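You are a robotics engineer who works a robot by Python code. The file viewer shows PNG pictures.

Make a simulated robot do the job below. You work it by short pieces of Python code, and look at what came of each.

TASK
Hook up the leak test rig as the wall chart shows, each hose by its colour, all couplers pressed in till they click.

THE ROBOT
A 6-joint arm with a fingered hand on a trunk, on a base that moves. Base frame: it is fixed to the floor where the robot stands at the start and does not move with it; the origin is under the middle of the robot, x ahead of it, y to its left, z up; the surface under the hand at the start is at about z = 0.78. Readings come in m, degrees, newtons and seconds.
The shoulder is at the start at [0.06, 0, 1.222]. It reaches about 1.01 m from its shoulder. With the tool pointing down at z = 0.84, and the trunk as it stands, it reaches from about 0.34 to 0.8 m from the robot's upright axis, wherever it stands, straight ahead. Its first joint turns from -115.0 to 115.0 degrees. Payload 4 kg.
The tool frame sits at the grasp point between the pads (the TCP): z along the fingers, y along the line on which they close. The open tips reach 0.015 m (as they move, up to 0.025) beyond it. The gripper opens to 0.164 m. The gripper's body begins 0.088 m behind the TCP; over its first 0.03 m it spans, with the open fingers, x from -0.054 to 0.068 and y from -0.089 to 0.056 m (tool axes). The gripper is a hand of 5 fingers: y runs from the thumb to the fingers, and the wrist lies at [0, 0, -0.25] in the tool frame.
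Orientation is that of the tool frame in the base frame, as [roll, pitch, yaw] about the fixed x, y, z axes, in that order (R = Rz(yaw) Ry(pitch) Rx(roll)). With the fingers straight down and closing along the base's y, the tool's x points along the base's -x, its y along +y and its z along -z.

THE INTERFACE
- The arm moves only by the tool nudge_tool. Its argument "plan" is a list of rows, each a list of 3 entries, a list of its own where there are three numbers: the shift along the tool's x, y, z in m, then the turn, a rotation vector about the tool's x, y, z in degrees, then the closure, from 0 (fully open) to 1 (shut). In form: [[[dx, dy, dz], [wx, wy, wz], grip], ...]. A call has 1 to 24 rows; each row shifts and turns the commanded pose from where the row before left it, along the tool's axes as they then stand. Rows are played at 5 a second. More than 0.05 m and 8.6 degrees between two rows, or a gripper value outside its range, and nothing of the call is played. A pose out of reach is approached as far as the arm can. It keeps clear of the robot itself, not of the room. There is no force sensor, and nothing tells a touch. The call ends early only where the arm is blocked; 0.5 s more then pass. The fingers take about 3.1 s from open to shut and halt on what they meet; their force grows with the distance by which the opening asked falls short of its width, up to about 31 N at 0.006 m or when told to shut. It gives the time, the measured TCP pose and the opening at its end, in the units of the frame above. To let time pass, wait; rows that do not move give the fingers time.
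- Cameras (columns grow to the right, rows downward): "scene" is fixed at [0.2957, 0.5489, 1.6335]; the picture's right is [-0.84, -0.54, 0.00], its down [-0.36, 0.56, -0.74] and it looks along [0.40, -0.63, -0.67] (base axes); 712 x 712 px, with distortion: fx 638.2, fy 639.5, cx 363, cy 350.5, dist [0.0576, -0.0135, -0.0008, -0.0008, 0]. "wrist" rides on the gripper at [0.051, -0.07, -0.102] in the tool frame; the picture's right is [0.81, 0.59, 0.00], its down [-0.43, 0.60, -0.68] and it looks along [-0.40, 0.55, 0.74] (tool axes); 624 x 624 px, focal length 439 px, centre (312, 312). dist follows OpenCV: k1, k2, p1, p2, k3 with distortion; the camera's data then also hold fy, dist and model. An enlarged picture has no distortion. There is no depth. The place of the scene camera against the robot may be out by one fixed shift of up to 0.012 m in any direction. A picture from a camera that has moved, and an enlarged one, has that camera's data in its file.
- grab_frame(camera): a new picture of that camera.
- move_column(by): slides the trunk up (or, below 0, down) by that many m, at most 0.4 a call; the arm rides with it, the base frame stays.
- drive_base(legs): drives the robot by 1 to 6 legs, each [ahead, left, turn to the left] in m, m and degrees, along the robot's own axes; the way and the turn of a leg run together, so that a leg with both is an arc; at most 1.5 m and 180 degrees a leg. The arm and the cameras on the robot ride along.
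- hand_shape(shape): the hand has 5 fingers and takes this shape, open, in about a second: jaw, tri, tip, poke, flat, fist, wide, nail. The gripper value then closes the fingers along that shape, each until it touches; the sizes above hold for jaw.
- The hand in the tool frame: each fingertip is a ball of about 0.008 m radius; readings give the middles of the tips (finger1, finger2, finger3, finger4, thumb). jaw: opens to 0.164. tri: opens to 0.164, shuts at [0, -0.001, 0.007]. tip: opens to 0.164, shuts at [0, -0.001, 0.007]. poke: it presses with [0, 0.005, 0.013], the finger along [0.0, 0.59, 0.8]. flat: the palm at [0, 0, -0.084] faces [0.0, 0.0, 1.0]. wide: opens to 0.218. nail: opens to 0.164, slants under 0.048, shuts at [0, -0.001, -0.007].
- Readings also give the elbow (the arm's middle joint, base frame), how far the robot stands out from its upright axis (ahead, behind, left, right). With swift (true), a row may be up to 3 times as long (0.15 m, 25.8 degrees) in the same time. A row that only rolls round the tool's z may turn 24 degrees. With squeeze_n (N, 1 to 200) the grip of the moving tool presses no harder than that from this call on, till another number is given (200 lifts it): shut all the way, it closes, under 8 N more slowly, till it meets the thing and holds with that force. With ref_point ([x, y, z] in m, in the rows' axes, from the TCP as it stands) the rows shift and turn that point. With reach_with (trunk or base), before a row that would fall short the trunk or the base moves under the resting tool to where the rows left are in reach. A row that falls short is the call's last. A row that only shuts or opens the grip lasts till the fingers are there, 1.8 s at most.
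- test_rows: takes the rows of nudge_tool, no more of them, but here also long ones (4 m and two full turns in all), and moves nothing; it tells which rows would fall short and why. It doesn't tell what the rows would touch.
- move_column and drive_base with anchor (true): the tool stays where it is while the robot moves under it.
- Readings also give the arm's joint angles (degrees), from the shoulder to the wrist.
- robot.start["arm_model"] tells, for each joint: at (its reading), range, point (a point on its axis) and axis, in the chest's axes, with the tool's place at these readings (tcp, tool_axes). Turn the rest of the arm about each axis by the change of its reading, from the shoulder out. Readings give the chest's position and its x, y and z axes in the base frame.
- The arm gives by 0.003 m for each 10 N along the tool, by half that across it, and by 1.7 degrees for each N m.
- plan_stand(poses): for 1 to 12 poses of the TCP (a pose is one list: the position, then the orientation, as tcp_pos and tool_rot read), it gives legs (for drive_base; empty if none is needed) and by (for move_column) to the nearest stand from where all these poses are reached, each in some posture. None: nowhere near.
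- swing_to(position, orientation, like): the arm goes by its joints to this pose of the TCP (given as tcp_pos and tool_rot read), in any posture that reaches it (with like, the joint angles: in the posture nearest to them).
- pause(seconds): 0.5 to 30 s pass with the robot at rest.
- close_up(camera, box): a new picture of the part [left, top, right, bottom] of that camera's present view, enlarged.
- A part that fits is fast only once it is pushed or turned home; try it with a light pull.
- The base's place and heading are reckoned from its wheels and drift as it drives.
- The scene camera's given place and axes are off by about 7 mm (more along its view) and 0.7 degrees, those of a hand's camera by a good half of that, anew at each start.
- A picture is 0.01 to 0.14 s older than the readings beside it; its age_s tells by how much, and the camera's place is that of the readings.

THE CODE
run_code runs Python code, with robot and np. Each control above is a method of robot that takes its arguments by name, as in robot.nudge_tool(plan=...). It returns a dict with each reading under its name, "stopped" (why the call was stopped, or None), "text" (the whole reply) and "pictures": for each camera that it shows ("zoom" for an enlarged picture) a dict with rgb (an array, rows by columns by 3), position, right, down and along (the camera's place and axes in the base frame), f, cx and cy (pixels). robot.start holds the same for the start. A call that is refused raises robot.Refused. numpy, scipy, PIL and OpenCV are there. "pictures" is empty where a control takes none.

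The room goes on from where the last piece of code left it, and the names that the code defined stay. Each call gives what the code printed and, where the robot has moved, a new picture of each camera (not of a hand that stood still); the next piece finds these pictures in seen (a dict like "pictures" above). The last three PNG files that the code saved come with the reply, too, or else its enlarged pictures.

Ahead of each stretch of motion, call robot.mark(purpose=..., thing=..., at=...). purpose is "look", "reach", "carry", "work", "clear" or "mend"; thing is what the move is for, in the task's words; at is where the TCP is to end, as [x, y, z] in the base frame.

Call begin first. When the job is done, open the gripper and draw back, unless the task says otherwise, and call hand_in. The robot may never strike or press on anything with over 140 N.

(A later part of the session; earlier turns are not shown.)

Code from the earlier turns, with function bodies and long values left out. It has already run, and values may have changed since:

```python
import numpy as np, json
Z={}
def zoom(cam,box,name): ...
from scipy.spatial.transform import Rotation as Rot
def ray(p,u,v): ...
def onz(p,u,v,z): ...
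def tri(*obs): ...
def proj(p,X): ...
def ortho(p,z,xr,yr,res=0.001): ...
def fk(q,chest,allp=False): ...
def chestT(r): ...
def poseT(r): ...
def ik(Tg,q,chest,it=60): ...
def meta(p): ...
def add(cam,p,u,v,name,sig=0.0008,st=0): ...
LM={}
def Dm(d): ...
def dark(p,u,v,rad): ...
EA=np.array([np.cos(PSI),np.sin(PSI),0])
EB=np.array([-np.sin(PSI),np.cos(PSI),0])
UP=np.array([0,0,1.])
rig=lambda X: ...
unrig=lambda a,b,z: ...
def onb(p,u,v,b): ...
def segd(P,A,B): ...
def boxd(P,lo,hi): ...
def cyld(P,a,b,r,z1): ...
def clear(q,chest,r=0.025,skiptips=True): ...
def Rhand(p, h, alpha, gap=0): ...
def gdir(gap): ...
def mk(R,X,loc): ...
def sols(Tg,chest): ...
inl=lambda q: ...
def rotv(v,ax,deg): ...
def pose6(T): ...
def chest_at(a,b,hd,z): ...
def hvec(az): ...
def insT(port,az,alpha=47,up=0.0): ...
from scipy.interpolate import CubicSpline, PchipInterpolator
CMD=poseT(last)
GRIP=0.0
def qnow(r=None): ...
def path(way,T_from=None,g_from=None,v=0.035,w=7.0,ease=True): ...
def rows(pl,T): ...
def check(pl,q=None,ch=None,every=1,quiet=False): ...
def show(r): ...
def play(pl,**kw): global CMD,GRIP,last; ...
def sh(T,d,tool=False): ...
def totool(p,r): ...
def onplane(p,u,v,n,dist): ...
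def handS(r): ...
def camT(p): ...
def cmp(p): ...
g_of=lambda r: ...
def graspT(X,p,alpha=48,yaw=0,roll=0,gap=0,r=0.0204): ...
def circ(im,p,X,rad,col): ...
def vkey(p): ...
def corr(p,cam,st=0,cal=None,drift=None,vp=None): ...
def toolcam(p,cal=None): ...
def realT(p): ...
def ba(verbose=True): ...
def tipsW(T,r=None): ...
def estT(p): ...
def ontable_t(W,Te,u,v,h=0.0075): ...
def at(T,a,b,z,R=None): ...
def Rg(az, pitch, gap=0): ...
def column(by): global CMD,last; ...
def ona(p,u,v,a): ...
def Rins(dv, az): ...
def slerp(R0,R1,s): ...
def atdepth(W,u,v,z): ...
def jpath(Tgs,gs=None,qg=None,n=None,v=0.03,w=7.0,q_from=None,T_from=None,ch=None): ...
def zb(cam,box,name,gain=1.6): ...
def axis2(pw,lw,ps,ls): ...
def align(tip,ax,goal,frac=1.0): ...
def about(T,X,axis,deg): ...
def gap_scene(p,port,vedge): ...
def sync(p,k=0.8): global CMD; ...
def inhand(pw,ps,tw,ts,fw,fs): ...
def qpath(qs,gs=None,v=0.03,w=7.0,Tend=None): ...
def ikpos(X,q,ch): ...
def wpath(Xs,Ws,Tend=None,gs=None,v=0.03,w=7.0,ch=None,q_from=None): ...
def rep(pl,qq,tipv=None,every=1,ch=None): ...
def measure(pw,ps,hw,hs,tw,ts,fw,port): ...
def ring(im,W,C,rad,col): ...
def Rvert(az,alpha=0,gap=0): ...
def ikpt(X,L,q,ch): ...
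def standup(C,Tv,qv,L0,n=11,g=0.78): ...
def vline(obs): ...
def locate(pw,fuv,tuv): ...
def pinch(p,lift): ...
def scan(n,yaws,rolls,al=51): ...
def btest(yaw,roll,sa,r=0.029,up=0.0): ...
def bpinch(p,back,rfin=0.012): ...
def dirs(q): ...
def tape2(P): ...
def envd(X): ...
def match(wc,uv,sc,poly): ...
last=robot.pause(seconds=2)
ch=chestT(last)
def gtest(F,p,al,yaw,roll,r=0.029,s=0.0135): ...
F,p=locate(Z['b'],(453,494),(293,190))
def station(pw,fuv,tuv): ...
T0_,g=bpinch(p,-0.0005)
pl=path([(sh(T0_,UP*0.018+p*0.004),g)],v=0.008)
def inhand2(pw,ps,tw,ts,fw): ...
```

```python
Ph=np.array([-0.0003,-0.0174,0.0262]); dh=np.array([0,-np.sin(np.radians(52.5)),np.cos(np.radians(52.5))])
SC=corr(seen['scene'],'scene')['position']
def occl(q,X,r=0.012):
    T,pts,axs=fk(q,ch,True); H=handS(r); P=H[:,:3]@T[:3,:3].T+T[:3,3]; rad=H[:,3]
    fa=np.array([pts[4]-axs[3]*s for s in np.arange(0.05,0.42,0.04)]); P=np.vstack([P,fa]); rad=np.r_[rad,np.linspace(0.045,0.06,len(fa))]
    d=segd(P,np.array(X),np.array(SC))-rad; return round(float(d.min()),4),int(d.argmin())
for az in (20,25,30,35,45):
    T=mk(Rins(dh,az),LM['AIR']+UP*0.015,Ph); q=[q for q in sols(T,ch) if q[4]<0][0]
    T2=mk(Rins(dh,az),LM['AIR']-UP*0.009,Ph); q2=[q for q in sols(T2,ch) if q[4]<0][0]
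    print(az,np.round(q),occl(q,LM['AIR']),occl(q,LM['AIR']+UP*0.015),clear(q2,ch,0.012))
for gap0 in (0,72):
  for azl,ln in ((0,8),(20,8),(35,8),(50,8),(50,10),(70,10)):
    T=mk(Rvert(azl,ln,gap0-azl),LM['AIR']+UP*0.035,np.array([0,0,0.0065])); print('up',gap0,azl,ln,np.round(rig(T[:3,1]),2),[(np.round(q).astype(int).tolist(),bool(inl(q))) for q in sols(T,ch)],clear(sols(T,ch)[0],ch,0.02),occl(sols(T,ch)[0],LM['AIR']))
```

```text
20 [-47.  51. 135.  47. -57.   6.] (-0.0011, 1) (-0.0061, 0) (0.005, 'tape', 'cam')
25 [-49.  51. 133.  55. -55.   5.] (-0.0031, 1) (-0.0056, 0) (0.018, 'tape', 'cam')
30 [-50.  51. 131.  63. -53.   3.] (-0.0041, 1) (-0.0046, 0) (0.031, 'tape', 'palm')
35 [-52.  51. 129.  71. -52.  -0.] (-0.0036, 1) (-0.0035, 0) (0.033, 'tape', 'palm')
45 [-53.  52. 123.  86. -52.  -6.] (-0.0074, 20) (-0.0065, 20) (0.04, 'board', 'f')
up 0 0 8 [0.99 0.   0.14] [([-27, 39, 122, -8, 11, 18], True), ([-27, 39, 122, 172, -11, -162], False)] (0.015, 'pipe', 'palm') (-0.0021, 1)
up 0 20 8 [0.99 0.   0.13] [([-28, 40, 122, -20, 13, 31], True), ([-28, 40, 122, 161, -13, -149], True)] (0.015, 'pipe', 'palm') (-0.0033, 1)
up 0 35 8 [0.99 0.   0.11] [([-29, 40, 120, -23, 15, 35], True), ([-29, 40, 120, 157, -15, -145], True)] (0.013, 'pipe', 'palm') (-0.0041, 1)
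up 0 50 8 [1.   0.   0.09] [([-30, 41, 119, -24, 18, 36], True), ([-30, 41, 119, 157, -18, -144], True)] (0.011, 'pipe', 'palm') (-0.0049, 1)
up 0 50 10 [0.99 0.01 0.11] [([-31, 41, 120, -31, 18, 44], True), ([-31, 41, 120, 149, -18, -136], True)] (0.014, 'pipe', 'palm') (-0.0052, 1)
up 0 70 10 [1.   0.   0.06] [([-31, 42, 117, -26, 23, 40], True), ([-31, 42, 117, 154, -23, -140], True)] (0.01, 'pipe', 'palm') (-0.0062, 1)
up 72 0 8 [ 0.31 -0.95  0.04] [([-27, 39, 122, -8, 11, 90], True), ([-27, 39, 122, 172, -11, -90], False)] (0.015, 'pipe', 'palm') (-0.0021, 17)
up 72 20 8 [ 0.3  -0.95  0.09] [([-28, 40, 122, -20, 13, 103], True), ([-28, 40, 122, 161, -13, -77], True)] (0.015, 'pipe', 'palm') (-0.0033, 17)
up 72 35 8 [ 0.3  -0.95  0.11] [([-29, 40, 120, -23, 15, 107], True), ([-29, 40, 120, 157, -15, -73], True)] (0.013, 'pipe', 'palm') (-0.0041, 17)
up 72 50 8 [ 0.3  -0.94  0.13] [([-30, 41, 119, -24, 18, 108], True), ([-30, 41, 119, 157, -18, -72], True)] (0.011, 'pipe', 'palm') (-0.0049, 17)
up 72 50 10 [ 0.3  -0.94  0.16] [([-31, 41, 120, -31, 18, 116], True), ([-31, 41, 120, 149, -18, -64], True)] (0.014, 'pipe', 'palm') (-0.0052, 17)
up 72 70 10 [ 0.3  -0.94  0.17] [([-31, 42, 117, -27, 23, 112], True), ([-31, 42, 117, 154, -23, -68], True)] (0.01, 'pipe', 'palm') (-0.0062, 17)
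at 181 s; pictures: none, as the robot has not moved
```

```python
robot.mark(purpose='carry',thing='red hose coupler to AIR',at=np.round(LM['AIR']+UP*0.04,3).tolist())
Tpre=mk(Rins(dh,27),LM['AIR']+UP*0.022,Ph); qpre=[q for q in sols(Tpre,ch) if q[4]<0][0]; print(qpre.round())
way=[(at(CMD,0.475,-0.31,0.875,Rg(165,53)),GRIP),(at(CMD,0.49,-0.215,0.925,Rg(170,60)),GRIP),(at(CMD,0.50,-0.14,0.955,Rg(177,70)),GRIP)]
pl=path(way,v=0.02,w=4); print(len(pl)); q,w_=check(pl,every=2)
play(pl)
Z['b']=zb('wrist',[240,170,420,350],'b')
```

```text
[-49.  50. 133.  59. -54.   3.]
15
0 [ 0.463 -0.36   0.831] [ 32  58 107  46  48  17]   (0.028, 'yellow', 'cam')
2 [ 0.47  -0.332  0.857] [ 29  53 112  47  47  18]   (0.036, 'yellow', 'f')
4 [ 0.476 -0.303  0.88 ] [ 25  48 116  49  45  20]   (0.049, 'yellow', 'palm')
6 [ 0.482 -0.27   0.899] [ 19  43 121  50  42  22]   (0.062, 'yellow', 'palm')
8 [ 0.487 -0.236  0.915] [ 14  39 125  51  40  25]   (0.085, 'yellow', 'palm')
10 [ 0.492 -0.202  0.931] [  7  34 127  50  37  30]   (0.095, 'gauge', 'f')
12 [ 0.497 -0.167  0.945] [ -1  30 129  46  33  39]   (0.083, 'pipe', 'cam')
14 [ 0.5   -0.14   0.955] [ -7  28 130  41  31  47]   (0.07, 'pipe', 'f')
t 185.1 stopped None tcp [0.5206, 0.0071, 0.9538] err(rig mm) [ 2.1  2.2 -1.2] rot err [0.   0.08 0.22] gap 0.0226 
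 q [-6.9, 27.9, 0.0, 129.6, 41.2, 31.2, 46.9] chest [0.0918, -0.1257, 1.254] 
 tips [[10.5, -3.7, 1.8], [13.5, 10.9, 4.4], [-12.9, 11.8, 3.4], [-9.4, -3.5, 2.1], [-0.6, -10.8, 3.1]]
at 185 s; pictures: scene, wrist, b.png
```

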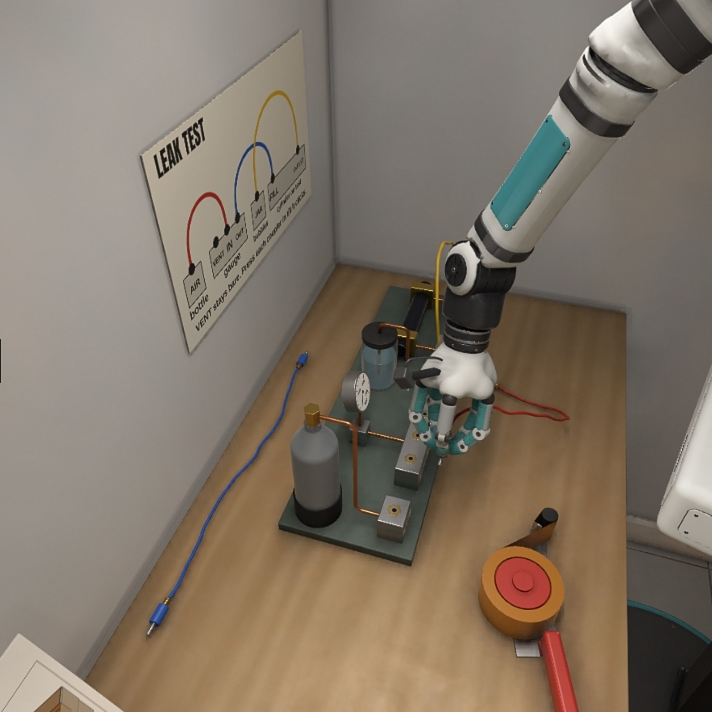

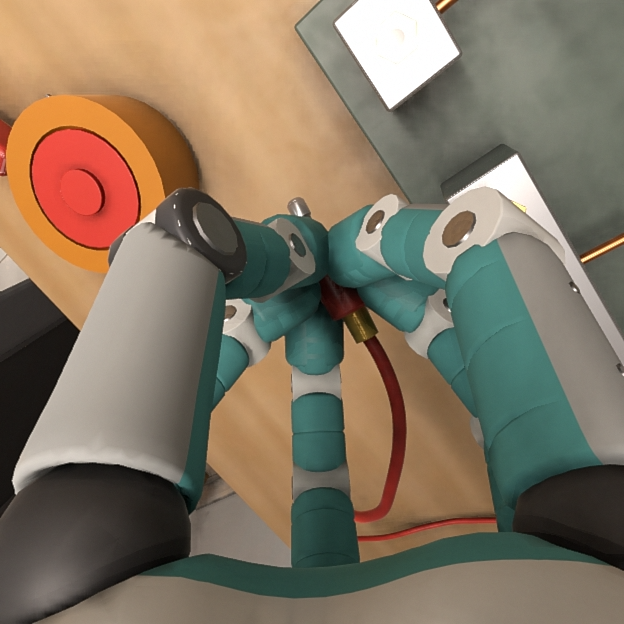

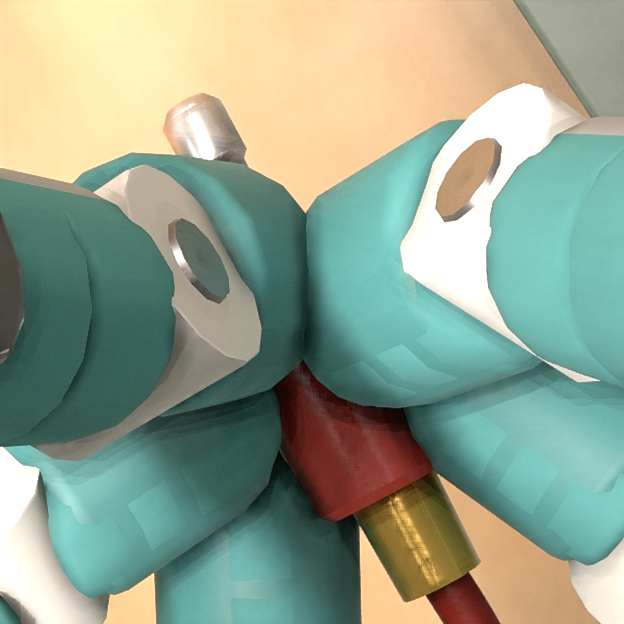

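```python
Xs=[unrig(0.497,-0.05,0.955),unrig(0.495,0.04,0.95)]
Ws=[(50,26,44),(58,18,42)]
pl,qq=wpath(Xs,Ws,v=0.02,w=5)
print(len(pl)); print(rep(pl,qq,Ph,every=2))
for (T,g) in pl[::3]+pl[-1:]: print(np.round(rig(T[:3,2]),2),np.round(rig(T[:3,:3]@(-dh)),2), np.round(rig(T[:3,3]),3))
```

```text
11
0 [ 0.5   -0.131  0.955] [ 0.501 -0.106  0.936] [ -8  28 130  42  31  47]  (0.065, 'pipe', 'f')
2 [ 0.498 -0.095  0.955] [ 0.499 -0.07   0.936] [-13  27 131  46  29  45]  (0.054, 'pipe', 'f')
4 [ 0.497 -0.059  0.955] [ 0.497 -0.034  0.936] [-19  27 132  49  27  44]  (0.063, 'pipe', 'f')
6 [ 0.496 -0.023  0.954] [0.495 0.002 0.935] [-25  27 132  53  24  43]  (0.072, 'pipe', 'f')
8 [0.495 0.013 0.952] [0.494 0.038 0.933] [-31  27 131  56  21  42]  (0.084, 'pipe', 'f')
10 [0.495 0.04  0.95 ] [0.493 0.064 0.93 ] [-35  28 131  58  18  42]  (0.101, 'pipe', 'f')
(True, 0.054)
[ 0.02  0.34 -0.94] [-0.04 -0.95  0.3 ] [ 0.5   -0.131  0.955]
[ 0.03  0.34 -0.94] [ 0.01 -0.95  0.3 ] [ 0.498 -0.077  0.955]
[ 0.05  0.33 -0.94] [ 0.06 -0.95  0.31] [ 0.496 -0.023  0.954]
[ 0.09  0.31 -0.94] [ 0.11 -0.93  0.34] [0.495 0.031 0.951]
[ 0.1   0.31 -0.95] [ 0.12 -0.93  0.35] [0.495 0.04  0.95 ]
at 185 s; pictures: none, as the robot has not moved
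```

```python
play(pl)
Z['a']=zb('scene',[400,330,620,550],'a')
```

```text
t 187.7 stopped None tcp [0.4656, 0.176, 0.9486] err(rig mm) [ 1.2 -0.3 -1.4] rot err [-0.14  0.2   0.04] gap 0.0226 
 q [-35.0, 27.6, 0.0, 131.1, 59.0, 17.8, 40.9] chest [0.0918, -0.1238, 1.2537] 
 tips [[10.5, -3.7, 1.8], [13.5, 10.9, 4.4], [-12.9, 11.8, 3.4], [-9.4, -3.5, 2.1], [-0.6, -10.8, 3.1]]
at 188 s; pictures: scene, wrist, a.png
```

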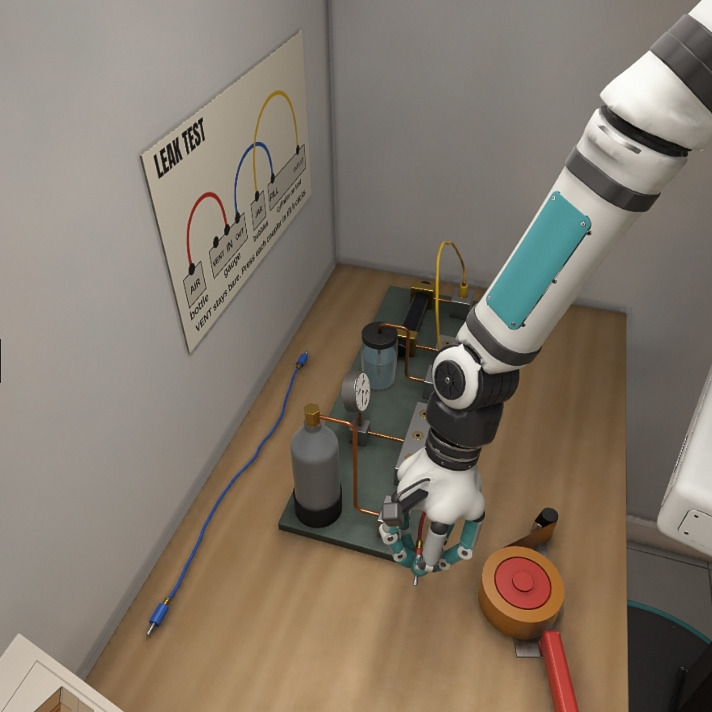

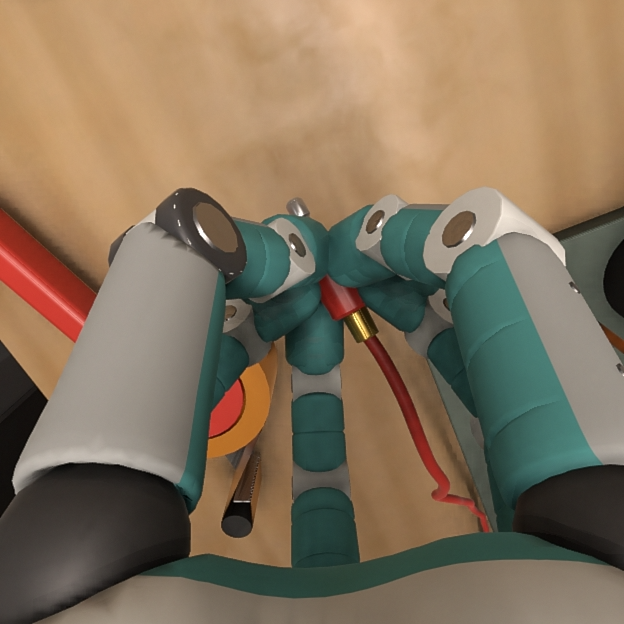

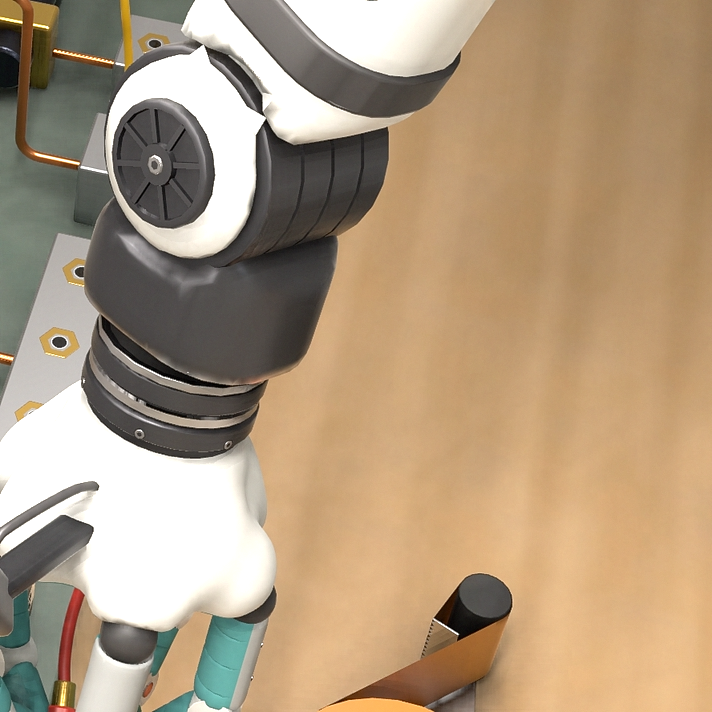

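```python
Xs=[unrig(0.505,0.005,0.955),unrig(0.525,-0.04,0.945),unrig(0.545,-0.075,0.92),Tpre[:3,3]]
Ws=[(61,-4,38),(64,-30,26),(61,-49,8),qpre[3:]]
pl,qq=wpath(Xs,Ws,Tend=Tpre,v=0.02,w=5)
print(len(pl)); ok,wst=rep(pl,qq,Ph,every=2)
for (T,g) in pl[::3]+pl[-1:]: print(np.round(rig(T[:3,2]),2),np.round(rig(T[:3,:3]@(-dh)),2), np.round(rig(T[:3,3]),3))
print(ok,wst)
if ok and wst>0.02:
    play(pl)
    Z['b']=zb('wrist',[230,110,370,250],'b',1.0)
    Z['a']=zb('scene',[340,450,450,560],'a',1.3)
```

```text
19
0 [0.496 0.036 0.951] [0.495 0.06  0.931] [-36  27 132  59  15  41]  (0.099, 'pipe', 'f')
2 [0.501 0.019 0.954] [0.503 0.04  0.931] [-39  24 136  60   4  40]  (0.092, 'pipe', 'f')
4 [0.506 0.001 0.955] [0.511 0.02  0.93 ] [-42  24 138  61  -6  37]  (0.085, 'pipe', 'f')
6 [ 0.513 -0.016  0.952] [ 0.52  -0.001  0.926] [-44  25 139  63 -16  34]  (0.078, 'pipe', 'f')
8 [ 0.521 -0.031  0.948] [ 0.528 -0.02   0.92 ] [-46  28 139  64 -25  29]  (0.072, 'pipe', 'f')
10 [ 0.528 -0.045  0.943] [ 0.536 -0.037  0.914] [-48  32 139  64 -33  24]  (0.066, 'pipe', 'f')
12 [ 0.535 -0.057  0.937] [ 0.543 -0.053  0.907] [-49  35 138  63 -39  18]  (0.061, 'pipe', 'f')
14 [ 0.541 -0.068  0.929] [ 0.55  -0.067  0.899] [-49  39 137  62 -45  12]  (0.053, 'pipe', 'f')
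16 [ 0.546 -0.077  0.916] [ 0.555 -0.079  0.886] [-49  44 135  61 -50   7]  (0.047, 'pipe', 'f')
18 [ 0.547 -0.081  0.895] [ 0.556 -0.086  0.865] [-49  50 133  59 -54   3]  (0.038, 'tape', 'cam')
[ 0.13  0.29 -0.95] [ 0.1  -0.92  0.38] [0.496 0.036 0.951]
[ 0.31  0.12 -0.94] [ 0.02 -0.84  0.54] [0.503 0.01  0.955]
[ 0.45 -0.04 -0.89] [-0.04 -0.72  0.7 ] [ 0.513 -0.016  0.952]
[ 0.55 -0.18 -0.82] [-0.06 -0.56  0.83] [ 0.524 -0.038  0.946]
[ 0.62 -0.28 -0.74] [-0.04 -0.37  0.93] [ 0.535 -0.057  0.937]
[ 0.67 -0.34 -0.66] [-0.02 -0.17  0.99] [ 0.544 -0.073  0.923]
[ 0.71 -0.36 -0.61] [-0.  0.  1.] [ 0.547 -0.081  0.895]
[ 0.71 -0.36 -0.61] [-0.  0.  1.] [ 0.547 -0.081  0.895]
True 0.038
t 192.4 stopped None tcp [0.5484, 0.0751, 0.8943] err(rig mm) [ 0.2  0.5 -0.4] rot err [-0.1  -0.17  0.  ] gap 0.0226 
 q [-49.3, 49.8, 0.0, 133.3, 58.4, -54.3, 3.4] chest [0.0917, -0.1235, 1.2537] 
 tips [[10.5, -3.7, 1.8], [13.5, 10.9, 4.4], [-12.9, 11.8, 3.4], [-9.4, -3.5, 2.1], [-0.6, -10.8, 3.1]]
at 192 s; pictures: scene, wrist, b.png, a.png
```

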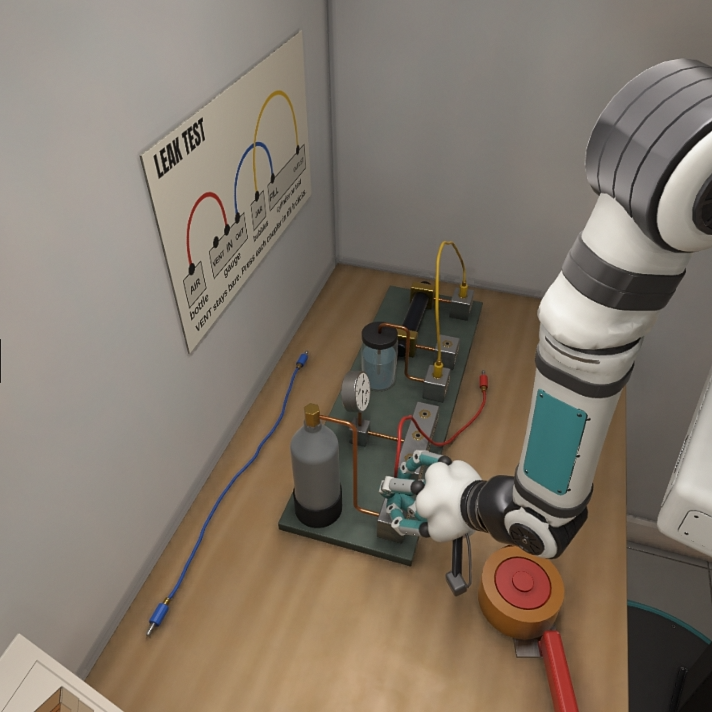

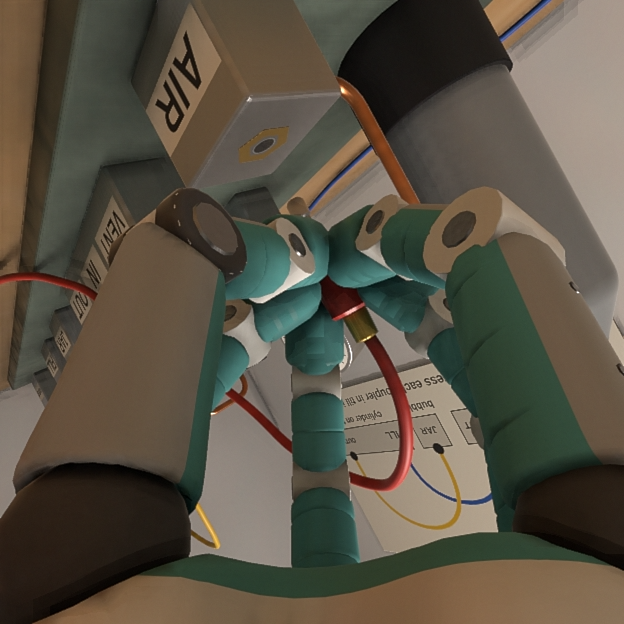

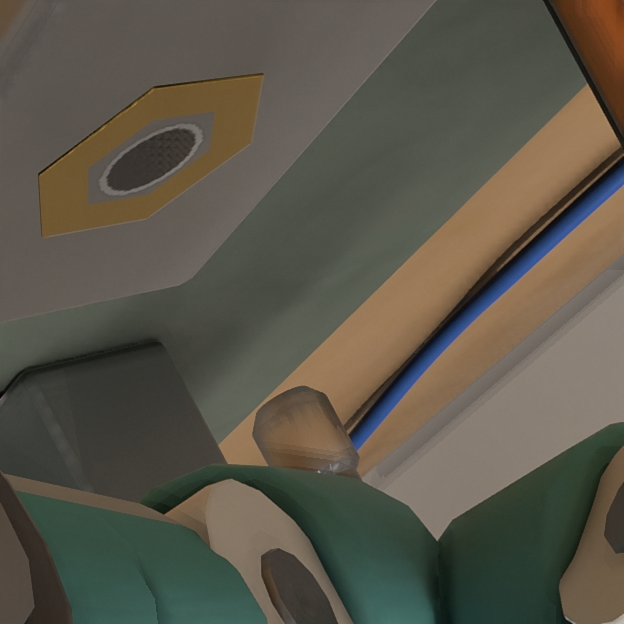

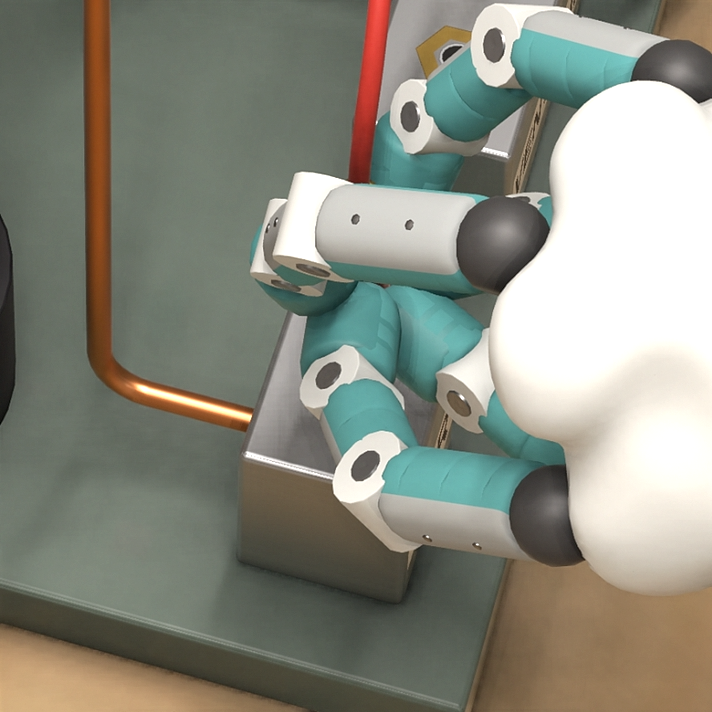

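```python
zw=corr(Z['b'],'wrist'); cmp(Z['b'])
o,d=ray(zw,151,159); H=LM['AIR']; c=o+d*((H-o)@d); print('LM',rig(H),'closest on ray',rig(c),'miss mm',rig(c-H)*1000,'view',rig(d),'range',(H-o)@d)
print('on z',rig(onz(zw,151,159,H[2])))
hexp=[(154,87),(264,73),(250,143),(149,217),(44,237),(39,174)]
HP=np.array([onz(zw,*uv,H[2]) for uv in hexp]); print(np.round([rig(x) for x in HP],4),np.round(np.linalg.norm(HP-HP.mean(0),axis=1),5),rig(HP.mean(0)))
pw=corr(seen['wrist'],'wrist')
for uv in [(248,97),(338,93),(272,174)]: print(np.round(rig(onz(pw,*uv,H[2]-0.0005)),4))
Wt=toolcam(Z['b']); 
for uv in [(288,403),(290,405)]:
    o2,d2=ray(Wt,*uv); print('tip in tool',np.round(o2+d2*((Ph-o2)@d2),4))
Z['c']=zb('wrist',[240,170,420,350],'c')
```

```text
cam-derived err (rig mm) [ 1.2  1.3 -0.5] [-0.36 -0.16  0.1 ]  fk err [ 0.1 -0.5 -0.1]
LM [ 0.5564 -0.0856  0.8429] closest on ray [ 0.5575 -0.0846  0.843 ] miss mm [1.1236 1.0198 0.1138] view [ 0.6446 -0.6689 -0.3703] range 0.15766446946934987
on z [ 0.5577 -0.0848  0.8429]
[[ 0.5521 -0.0753  0.8429]
 [ 0.5627 -0.0753  0.8429]
 [ 0.5679 -0.0847  0.8429]
 [ 0.563  -0.0936  0.8429]
 [ 0.5524 -0.0938  0.8429]
 [ 0.5469 -0.0845  0.8429]] [0.0106 0.0106 0.0104 0.0106 0.0106 0.0106] [ 0.5575 -0.0845  0.8429]
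[ 0.5373 -0.0603  0.8424]
[ 0.5742 -0.061   0.8424]
[ 0.577  -0.1084  0.8424]
tip in tool [-0.0001 -0.0178  0.0264]
tip in tool [-0.     -0.0176  0.0264]
at 192 s; pictures: c.png
```

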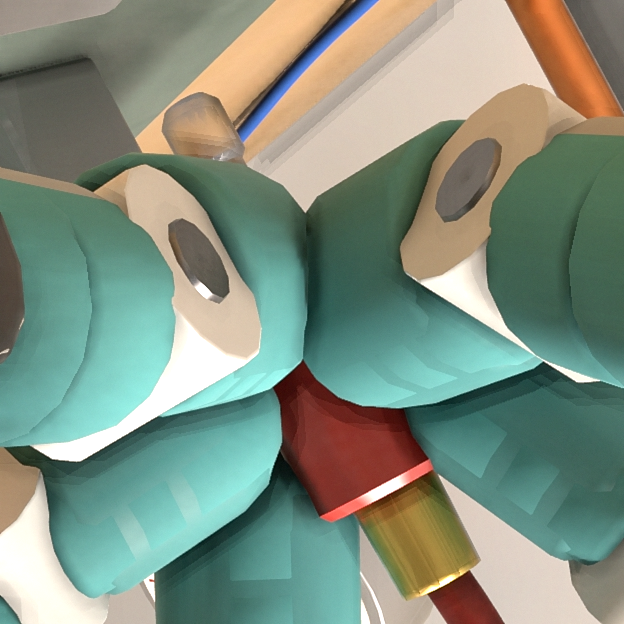

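```python
Tr=realT(Z['b']); tipw=Tr[:3,:3]@np.array([-0.0001,-0.0177,0.0264])+Tr[:3,3]; print('tip',rig(tipw))
Z['a']=zb('scene',[405,395,445,435],'a',1.0)
```

```text
tip [ 0.5578 -0.0843  0.8642]
at 192 s; pictures: a.png
```

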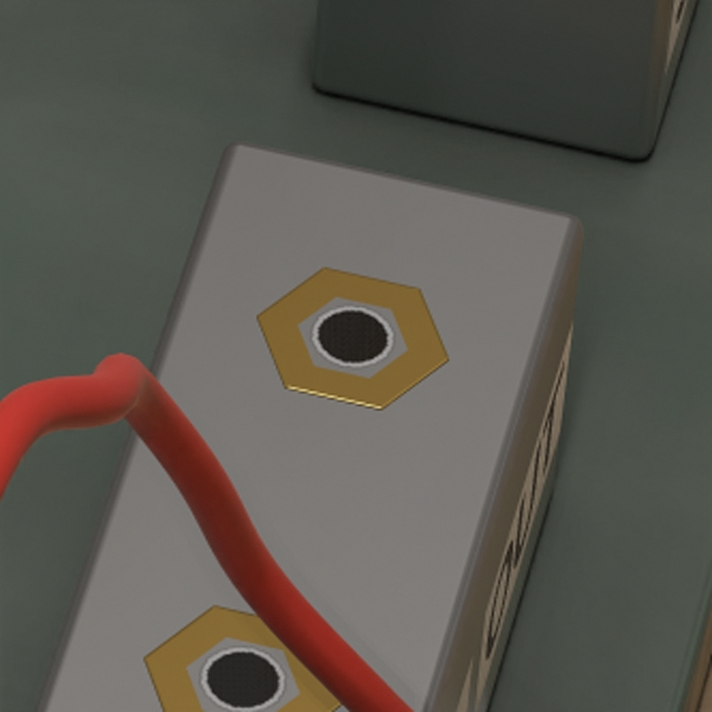

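```python
za=corr(Z['a'],'scene')
HP=np.array([onz(za,*uv,LM['OUT'][2]) for uv in [(324,267),(419,288),(449,360),(382,409),(286,387),(257,317)]]); print(np.round(np.linalg.norm(HP-HP.mean(0),axis=1),5),rig(HP.mean(0)),rig(LM['OUT']))
```

```text
[0.0105 0.0105 0.0105 0.0104 0.0104 0.0104] [ 0.5556 -0.2854  0.843 ] [ 0.5559 -0.2858  0.843 ]
at 192 s; pictures: none, as the robot has not moved
```

```python
robot.mark(purpose='work',thing='red coupler into AIR',at=np.round(LM['AIR']+UP*0.022,3).tolist())
Tin=sh(CMD,-UP*0.0185-EA*0.0004-EB*0.0001)
play(path([(Tin,GRIP)],v=0.008))
Z['b']=zb('wrist',[260,160,340,240],'b',1.5)
```

```text
t 193.5 stopped None tcp [0.5495, 0.0748, 0.8739] err(rig mm) [ 1.6 -0.  -2.3] rot err [-0.1  -0.17  0.  ] gap 0.0226 
 q [-49.2, 53.6, 0.0, 131.2, 57.3, -55.1, 5.1] chest [0.0918, -0.1234, 1.2537] 
 tips [[10.5, -3.7, 1.8], [13.5, 10.9, 4.4], [-12.9, 11.8, 3.4], [-9.4, -3.5, 2.1], [-0.6, -10.8, 3.1]]
at 194 s; pictures: scene, wrist, b.png
```

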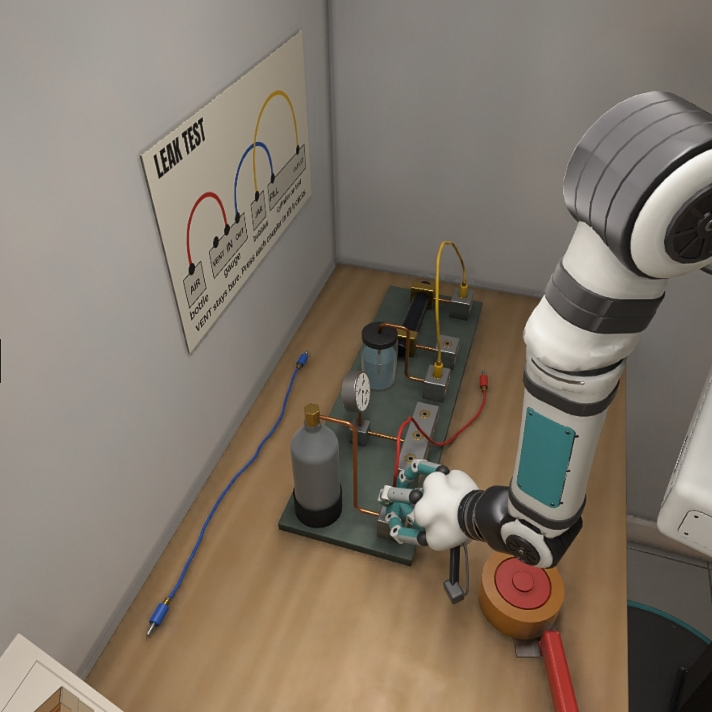

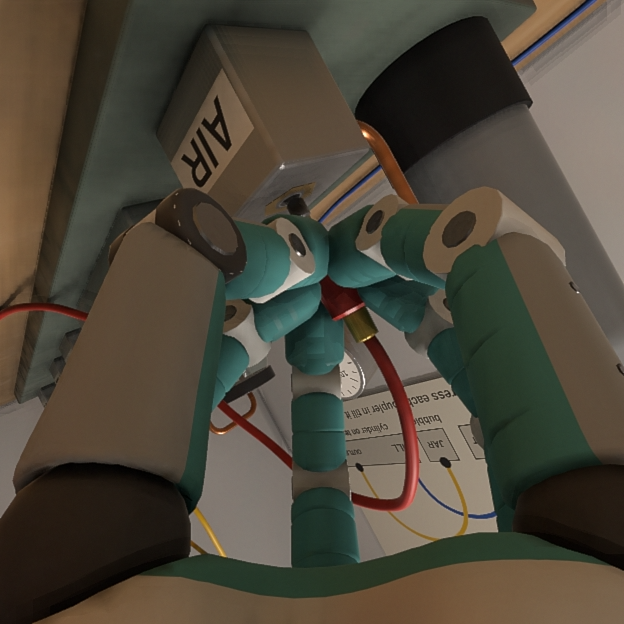

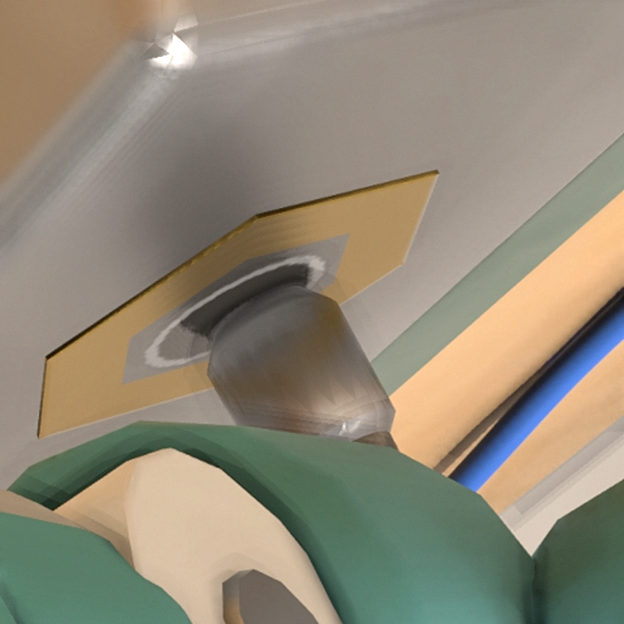

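```python
zw=corr(Z['b'],'wrist'); cmp(Z['b'])
Tr=realT(Z['b']); tipw=Tr[:3,:3]@np.array([-0.0001,-0.0177,0.0264])+Tr[:3,3]
o,d=ray(zw,236,311); o2,d2=ray(zw,262,315)
rng=(tipw-o)@d2; off=(d2-d)*rng; side=np.cross(d,UP); side/=np.linalg.norm(side)
print('tip',rig(tipw),'side off mm',off@side*1000,'side',rig(side),'up off',off[2]*1000)
# range from hexagon's long diagonal
a_=ray(zw,438,171)[1]; b_=ray(zw,39,437)[1]
HP=np.array([onz(zw,*uv,LM['AIR'][2]) for uv in [(256,215),(438,171),(403,265),(39,437),(47,357)]]); print(np.round([rig(x) for x in HP],4), 'diag',np.linalg.norm(HP[1]-HP[3]), rig((HP[1]+HP[3])/2))
k=0.021/np.linalg.norm(HP[1]-HP[3]); hole=o+((HP[1]+HP[3])/2-o)*k; print('hole by size',rig(hole),'tip-hole',rig(tipw-hole)*1000)
```

```text
cam-derived err (rig mm) [ 1.3  0.4 -1.4] [-0.25 -0.26 -0.  ]  fk err [ 1.  -0.6 -2.3]
tip [ 0.5575 -0.0853  0.8447] side off mm -0.8987400199372949 side [-0.7243 -0.6895  0.    ] up off 0.6467433196312117
[[ 0.5528 -0.0784  0.8429]
 [ 0.5636 -0.0785  0.8429]
 [ 0.5693 -0.0883  0.8429]
 [ 0.5531 -0.0975  0.8429]
 [ 0.5476 -0.0879  0.8429]] diag 0.021672412222836206 [ 0.5583 -0.088   0.8429]
hole by size [ 0.5551 -0.0846  0.8442] tip-hole [ 2.3215 -0.6913  0.5747]
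at 194 s; pictures: none, as the robot has not moved
```

```python
T1=sh(CMD,-EA*0.0017+EB*0.0005)
play([(T1,GRIP),(sh(T1,-UP*0.002),GRIP),(sh(T1,-UP*0.005),GRIP),(sh(T1,-UP*0.008),GRIP)])
Z['b']=zb('wrist',[260,160,340,240],'b',1.5)
Z['c']=zb('wrist',[240,170,420,350],'c')
cmp(Z['b'])
```

```text
t 194.6 stopped None tcp [0.5474, 0.0748, 0.868] err(rig mm) [ 1.3  0.1 -0.2] rot err [-0.2  -0.1   0.08] gap 0.0226 
 q [-49.6, 54.7, 0.0, 130.7, 57.3, -55.6, 5.9] chest [0.0915, -0.1235, 1.2538] 
 tips [[10.5, -3.7, 1.8], [13.5, 10.9, 4.4], [-12.9, 11.8, 3.4], [-9.4, -3.5, 2.1], [-0.6, -10.8, 3.1]]
cam-derived err (rig mm) [ 1.7  0.7 -0.6] [-0.4  -0.22  0.21]  fk err [1.1 0.2 0.7]
at 196 s; pictures: scene, wrist, b.png, c.png
```

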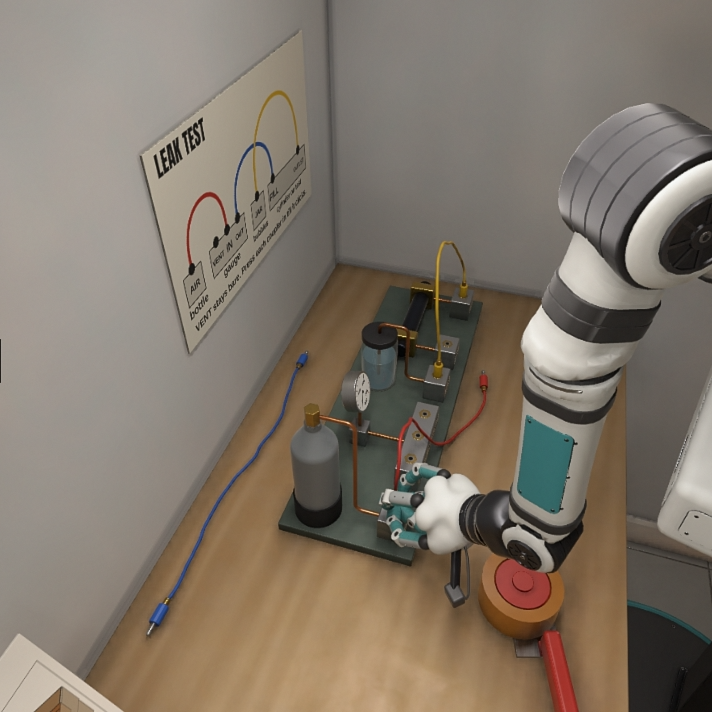

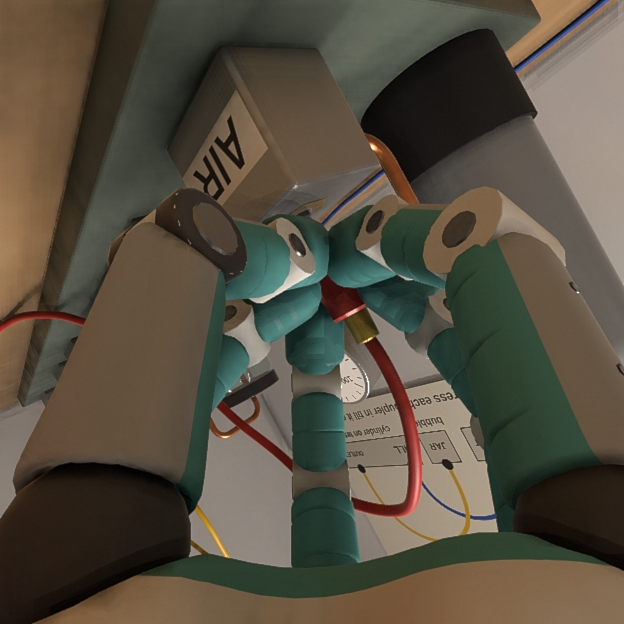

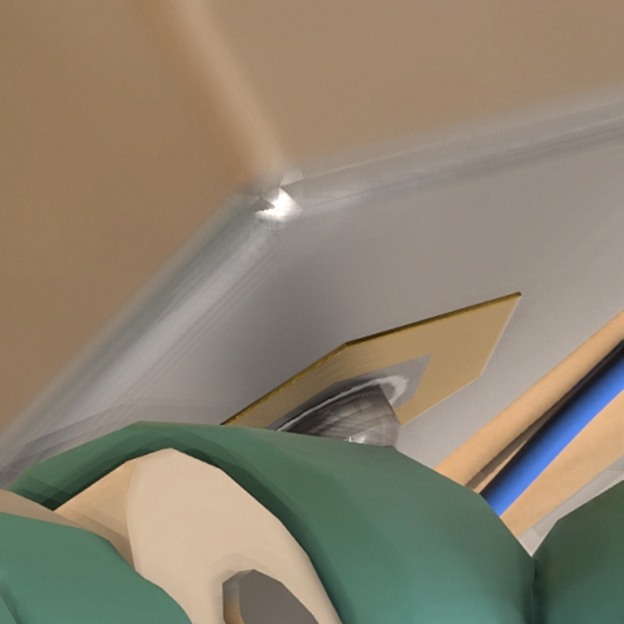

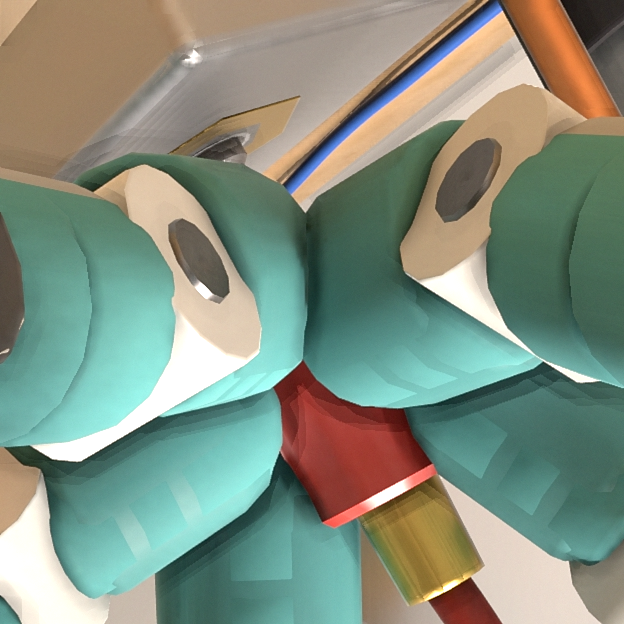

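```python
play([(sh(CMD,-UP*0.0025),GRIP),(sh(CMD,-UP*0.005),GRIP)])
Z['b']=zb('wrist',[260,160,340,240],'b',1.5)
Z['c']=zb('wrist',[240,170,420,350],'c')
cmp(Z['b'])
```

```text
t 198.5 stopped None tcp [0.5463, 0.0763, 0.8624] err(rig mm) [ 0.7  1.8 -0.8] rot err [-0.2  -0.1   0.08] gap 0.0226 
 q [-49.7, 55.7, 0.0, 130.1, 57.1, -55.9, 6.3] chest [0.0914, -0.1236, 1.2537] 
 tips [[10.5, -3.7, 1.8], [12.6, 10.9, 2.6], [-12.9, 12.1, 3.3], [-9.9, -2.2, 2.3], [-0.6, -10.8, 3.1]]
cam-derived err (rig mm) [ 0.2  0.3 -0.5] [-0.43 -0.32  0.07]  fk err [1.1 0.8 0.5]
at 199 s; pictures: scene, wrist, b.png, c.png
```

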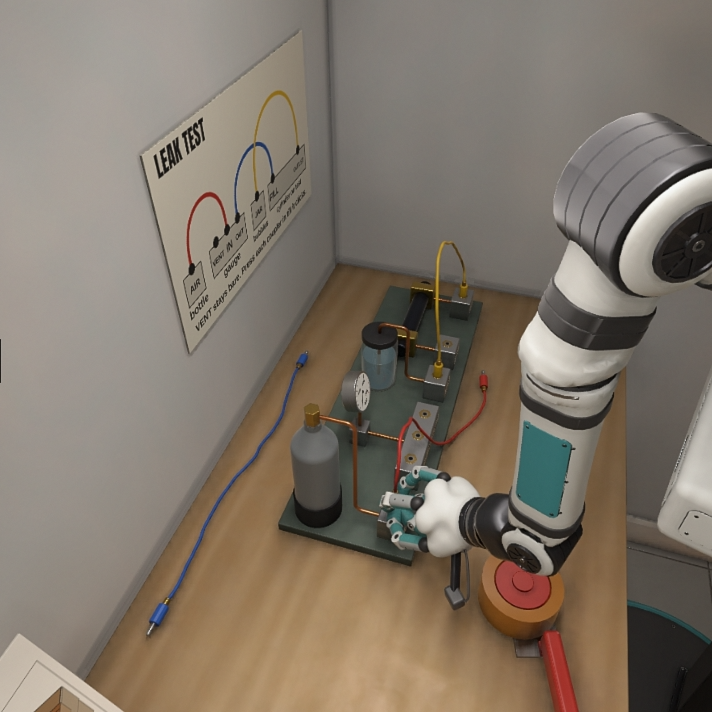

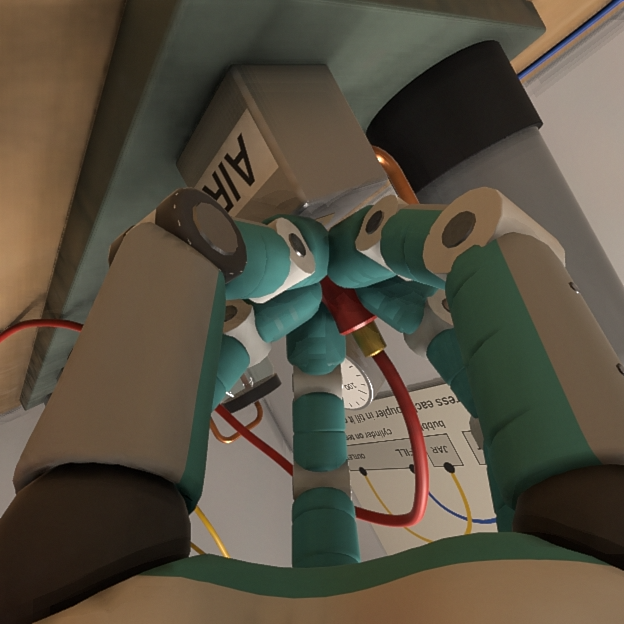

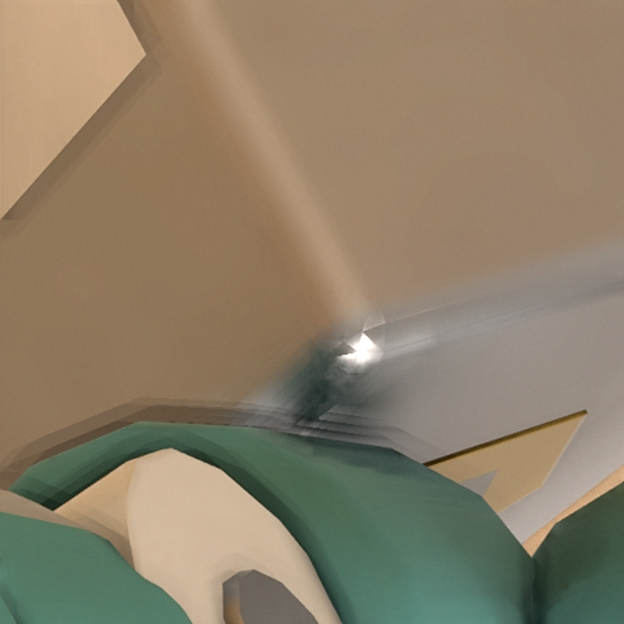

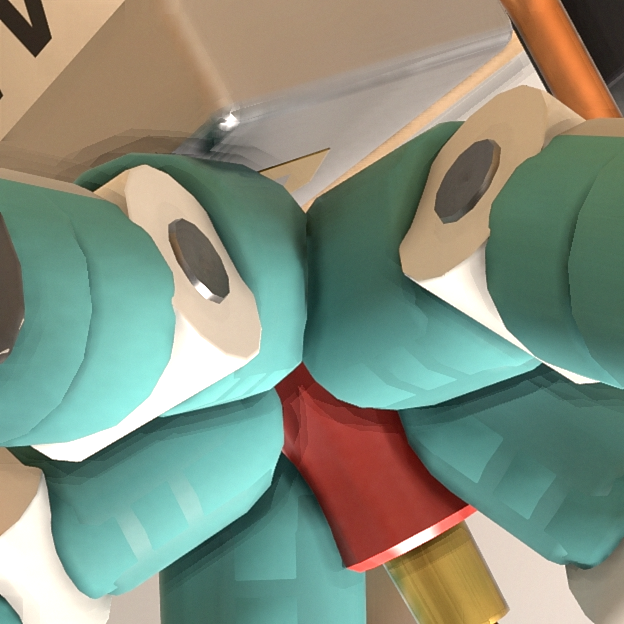

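```python
ch=chestT(last); Te=estT(Z['c'])
tp=np.array(last['fingertips']); L0=(tp[1]+tp[2])/2; print('L0',L0,'world',rig(Te[:3,:3]@L0+Te[:3,3]),'cmd',rig(CMD[:3,:3]@L0+CMD[:3,3]),'LM',rig(LM['AIR']))
W=toolcam(Z['c']); shp=onplane(W,412,533,np.array([1.,0,0]),0); print('shoulder tool',shp,'world',rig(Te[:3,:3]@shp+Te[:3,3]))
Xp=CMD[:3,:3]@L0+CMD[:3,3]
best=[]
for al in range(8,30,2):
    for az in range(-30,31,3):
        T=mk(Rvert(az,al),Xp,L0); q,e=ik(T,[-27,40,122,0,0.1*(18-al)*10,15],ch); best.append((abs(q[4]),al,az,np.round(q)))
best.sort(key=lambda x:x[0]); print(best[:5])
```

```text
L0 [-0.0001  0.0115  0.0029] world [ 0.554  -0.0838  0.8701] cmd [ 0.5536 -0.0847  0.8705] LM [ 0.5564 -0.0856  0.8429]
shoulder tool [ 0.      0.018  -0.0028] world [ 0.5536 -0.0834  0.8788]
[(np.float64(1.2735055254097638), 12, -9, array([-26.,  40., 127.,  -5.,   1.,   6.])), (np.float64(1.420225210638971), 12, -12, array([-25.,  40., 127.,  25.,   1., -28.])), (np.float64(1.5699138098467234), 12, -6, array([-26.,  40., 127., -33.,   2.,  37.])), (np.float64(1.9067411689874387), 12, -15, array([-25.,  40., 127.,  44.,   2., -50.])), (np.float64(1.9574264250397202), 14, -9, array([-26.,  40., 128.,   5.,  -2.,  -4.]))]
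at 199 s; pictures: none, as the robot has not moved
```

```python
def pivot(L0,X1,alaz,qguess=None,w=5.0,gs=None):
    """turn the hand about the tool point L0 (going from where it is to X1) through (lean, az) pairs"""
    ch=chestT(last); qs=ik(CMD,qnow(),ch)[0]; X0=CMD[:3,:3]@L0+CMD[:3,3]; Ws=[qs[3:]]; Rs=[CMD[:3,:3]]; q=qs
    for i,(al,az) in enumerate(alaz):
        T=mk(Rvert(az,al),X1,L0); q0=q.copy()
        if qguess and qguess.get(i) is not None: q0[3:]=qguess[i]
        q,e=ik(T,q0,ch,100); assert e<1e-3; Ws.append(q[3:].copy()); Rs.append(T[:3,:3])
    print(np.round(Ws).tolist())
    t=np.r_[0,np.cumsum([np.degrees(Rot.from_matrix(Rs[i].T@Rs[i+1]).magnitude()) for i in range(len(alaz))])]
    fw=PchipInterpolator(t,np.array(Ws)); n=int(np.ceil(t[-1]/w))+1; wt=np.ones(n); wt[0]=wt[-1]=0.5; S=np.cumsum(wt)/wt.sum()
    out=[];Q=[];q=qs.copy()
    for s in S:
        q[3:]=fw(s*t[-1]); q=ikpt(X0+(X1-X0)*s,L0,q,ch); out.append((fk(q,ch),GRIP)); Q.append(q.copy())
    return out,np.array(Q)
X1=Xp+EA*0.0012-EB*0.0006-UP*0.0015
pl,qq=pivot(L0,X1,[(42,18),(32,4),(23,-7),(8,-8)],{3:(-5,7,10)})
rep(pl,qq,L0)
for T,g in pl: print(round(float(np.degrees(np.arcsin(T[2,0]))),1),end=' ')
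```

```text
[[57.0, -56.0, 6.0], [41.0, -45.0, 4.0], [20.0, -32.0, -0.0], [5.0, -17.0, -1.0], [-1.0, 8.0, 3.0]]
0 [ 0.545 -0.08   0.863] [ 0.554 -0.085  0.87 ] [-48  54 131  54 -54   6]  (0.019, 'tape', 'cam')
1 [ 0.545 -0.081  0.864] [ 0.554 -0.085  0.87 ] [-46  52 133  49 -50   5]  (0.017, 'tape', 'cam')
2 [ 0.544 -0.081  0.864] [ 0.554 -0.085  0.87 ] [-43  50 134  43 -46   4]  (0.017, 'tape', 'cam')
3 [ 0.544 -0.082  0.865] [ 0.554 -0.085  0.87 ] [-40  48 135  38 -43   3]  (0.02, 'tape', 'cam')
4 [ 0.543 -0.082  0.865] [ 0.554 -0.085  0.87 ] [-37  46 136  32 -40   2]  (0.024, 'tape', 'cam')
5 [ 0.543 -0.083  0.866] [ 0.554 -0.085  0.87 ] [-35  45 136  27 -36   1]  (0.029, 'tape', 'cam')
6 [ 0.543 -0.084  0.866] [ 0.554 -0.085  0.87 ] [-32  44 136  21 -32   0]  (0.035, 'tape', 'cam')
7 [ 0.543 -0.085  0.866] [ 0.554 -0.085  0.87 ] [-30  43 136  15 -28   0]  (0.041, 'tape', 'cam')
8 [ 0.543 -0.086  0.867] [ 0.554 -0.085  0.87 ] [-28  42 135  10 -24  -1]  (0.045, 'pipe', 'f')
9 [ 0.543 -0.086  0.867] [ 0.554 -0.085  0.869] [-27  41 133   5 -18  -1]  (0.04, 'pipe', 'f')
10 [ 0.543 -0.087  0.868] [ 0.555 -0.085  0.869] [-26  40 132   3 -12  -1]  (0.036, 'pipe', 'f')
11 [ 0.543 -0.087  0.869] [ 0.555 -0.085  0.869] [-26  40 129   0  -5   0]  (0.032, 'pipe', 'f')
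12 [ 0.543 -0.087  0.87 ] [ 0.555 -0.085  0.869] [-26  40 126  -1   3   2]  (0.028, 'pipe', 'f')
13 [ 0.543 -0.087  0.87 ] [ 0.555 -0.085  0.869] [-26  41 124  -1   8   3]  (0.026, 'pipe', 'f')
-0.1 -0.1 -0.0 0.0 -0.1 -0.1 -0.0 0.1 0.1 0.0 0.0 0.1 0.1 -0.0
at 199 s; pictures: none, as the robot has not moved
```

```python
play(pl)
Z['c']=zb('wrist',[200,130,440,370],'c')
Z['a']=zb('scene',[350,450,440,540],'a',1.3)
cmp(Z['c'])
```

```text
t 204.7 stopped None tcp [0.5456, 0.0677, 0.8695] err(rig mm) [-0.2  0.2 -0.8] rot err [-0.    0.19  0.06] gap 0.0172 
 q [-25.9, 40.6, 0.0, 123.9, -0.3, 7.4, 2.3] chest [0.0919, -0.1242, 1.2537] 
 tips [[10.0, -3.0, 3.4], [10.9, 9.3, 3.7], [-12.5, 10.4, 3.6], [-9.0, -1.7, 2.9], [-0.2, -10.4, 4.0]]
cam-derived err (rig mm) [-0.6 -0.3 -2.5] [-0.03  0.07  0.09]  fk err [ 0.3  0.  -0.7]
at 206 s; pictures: scene, wrist, c.png, a.png
```

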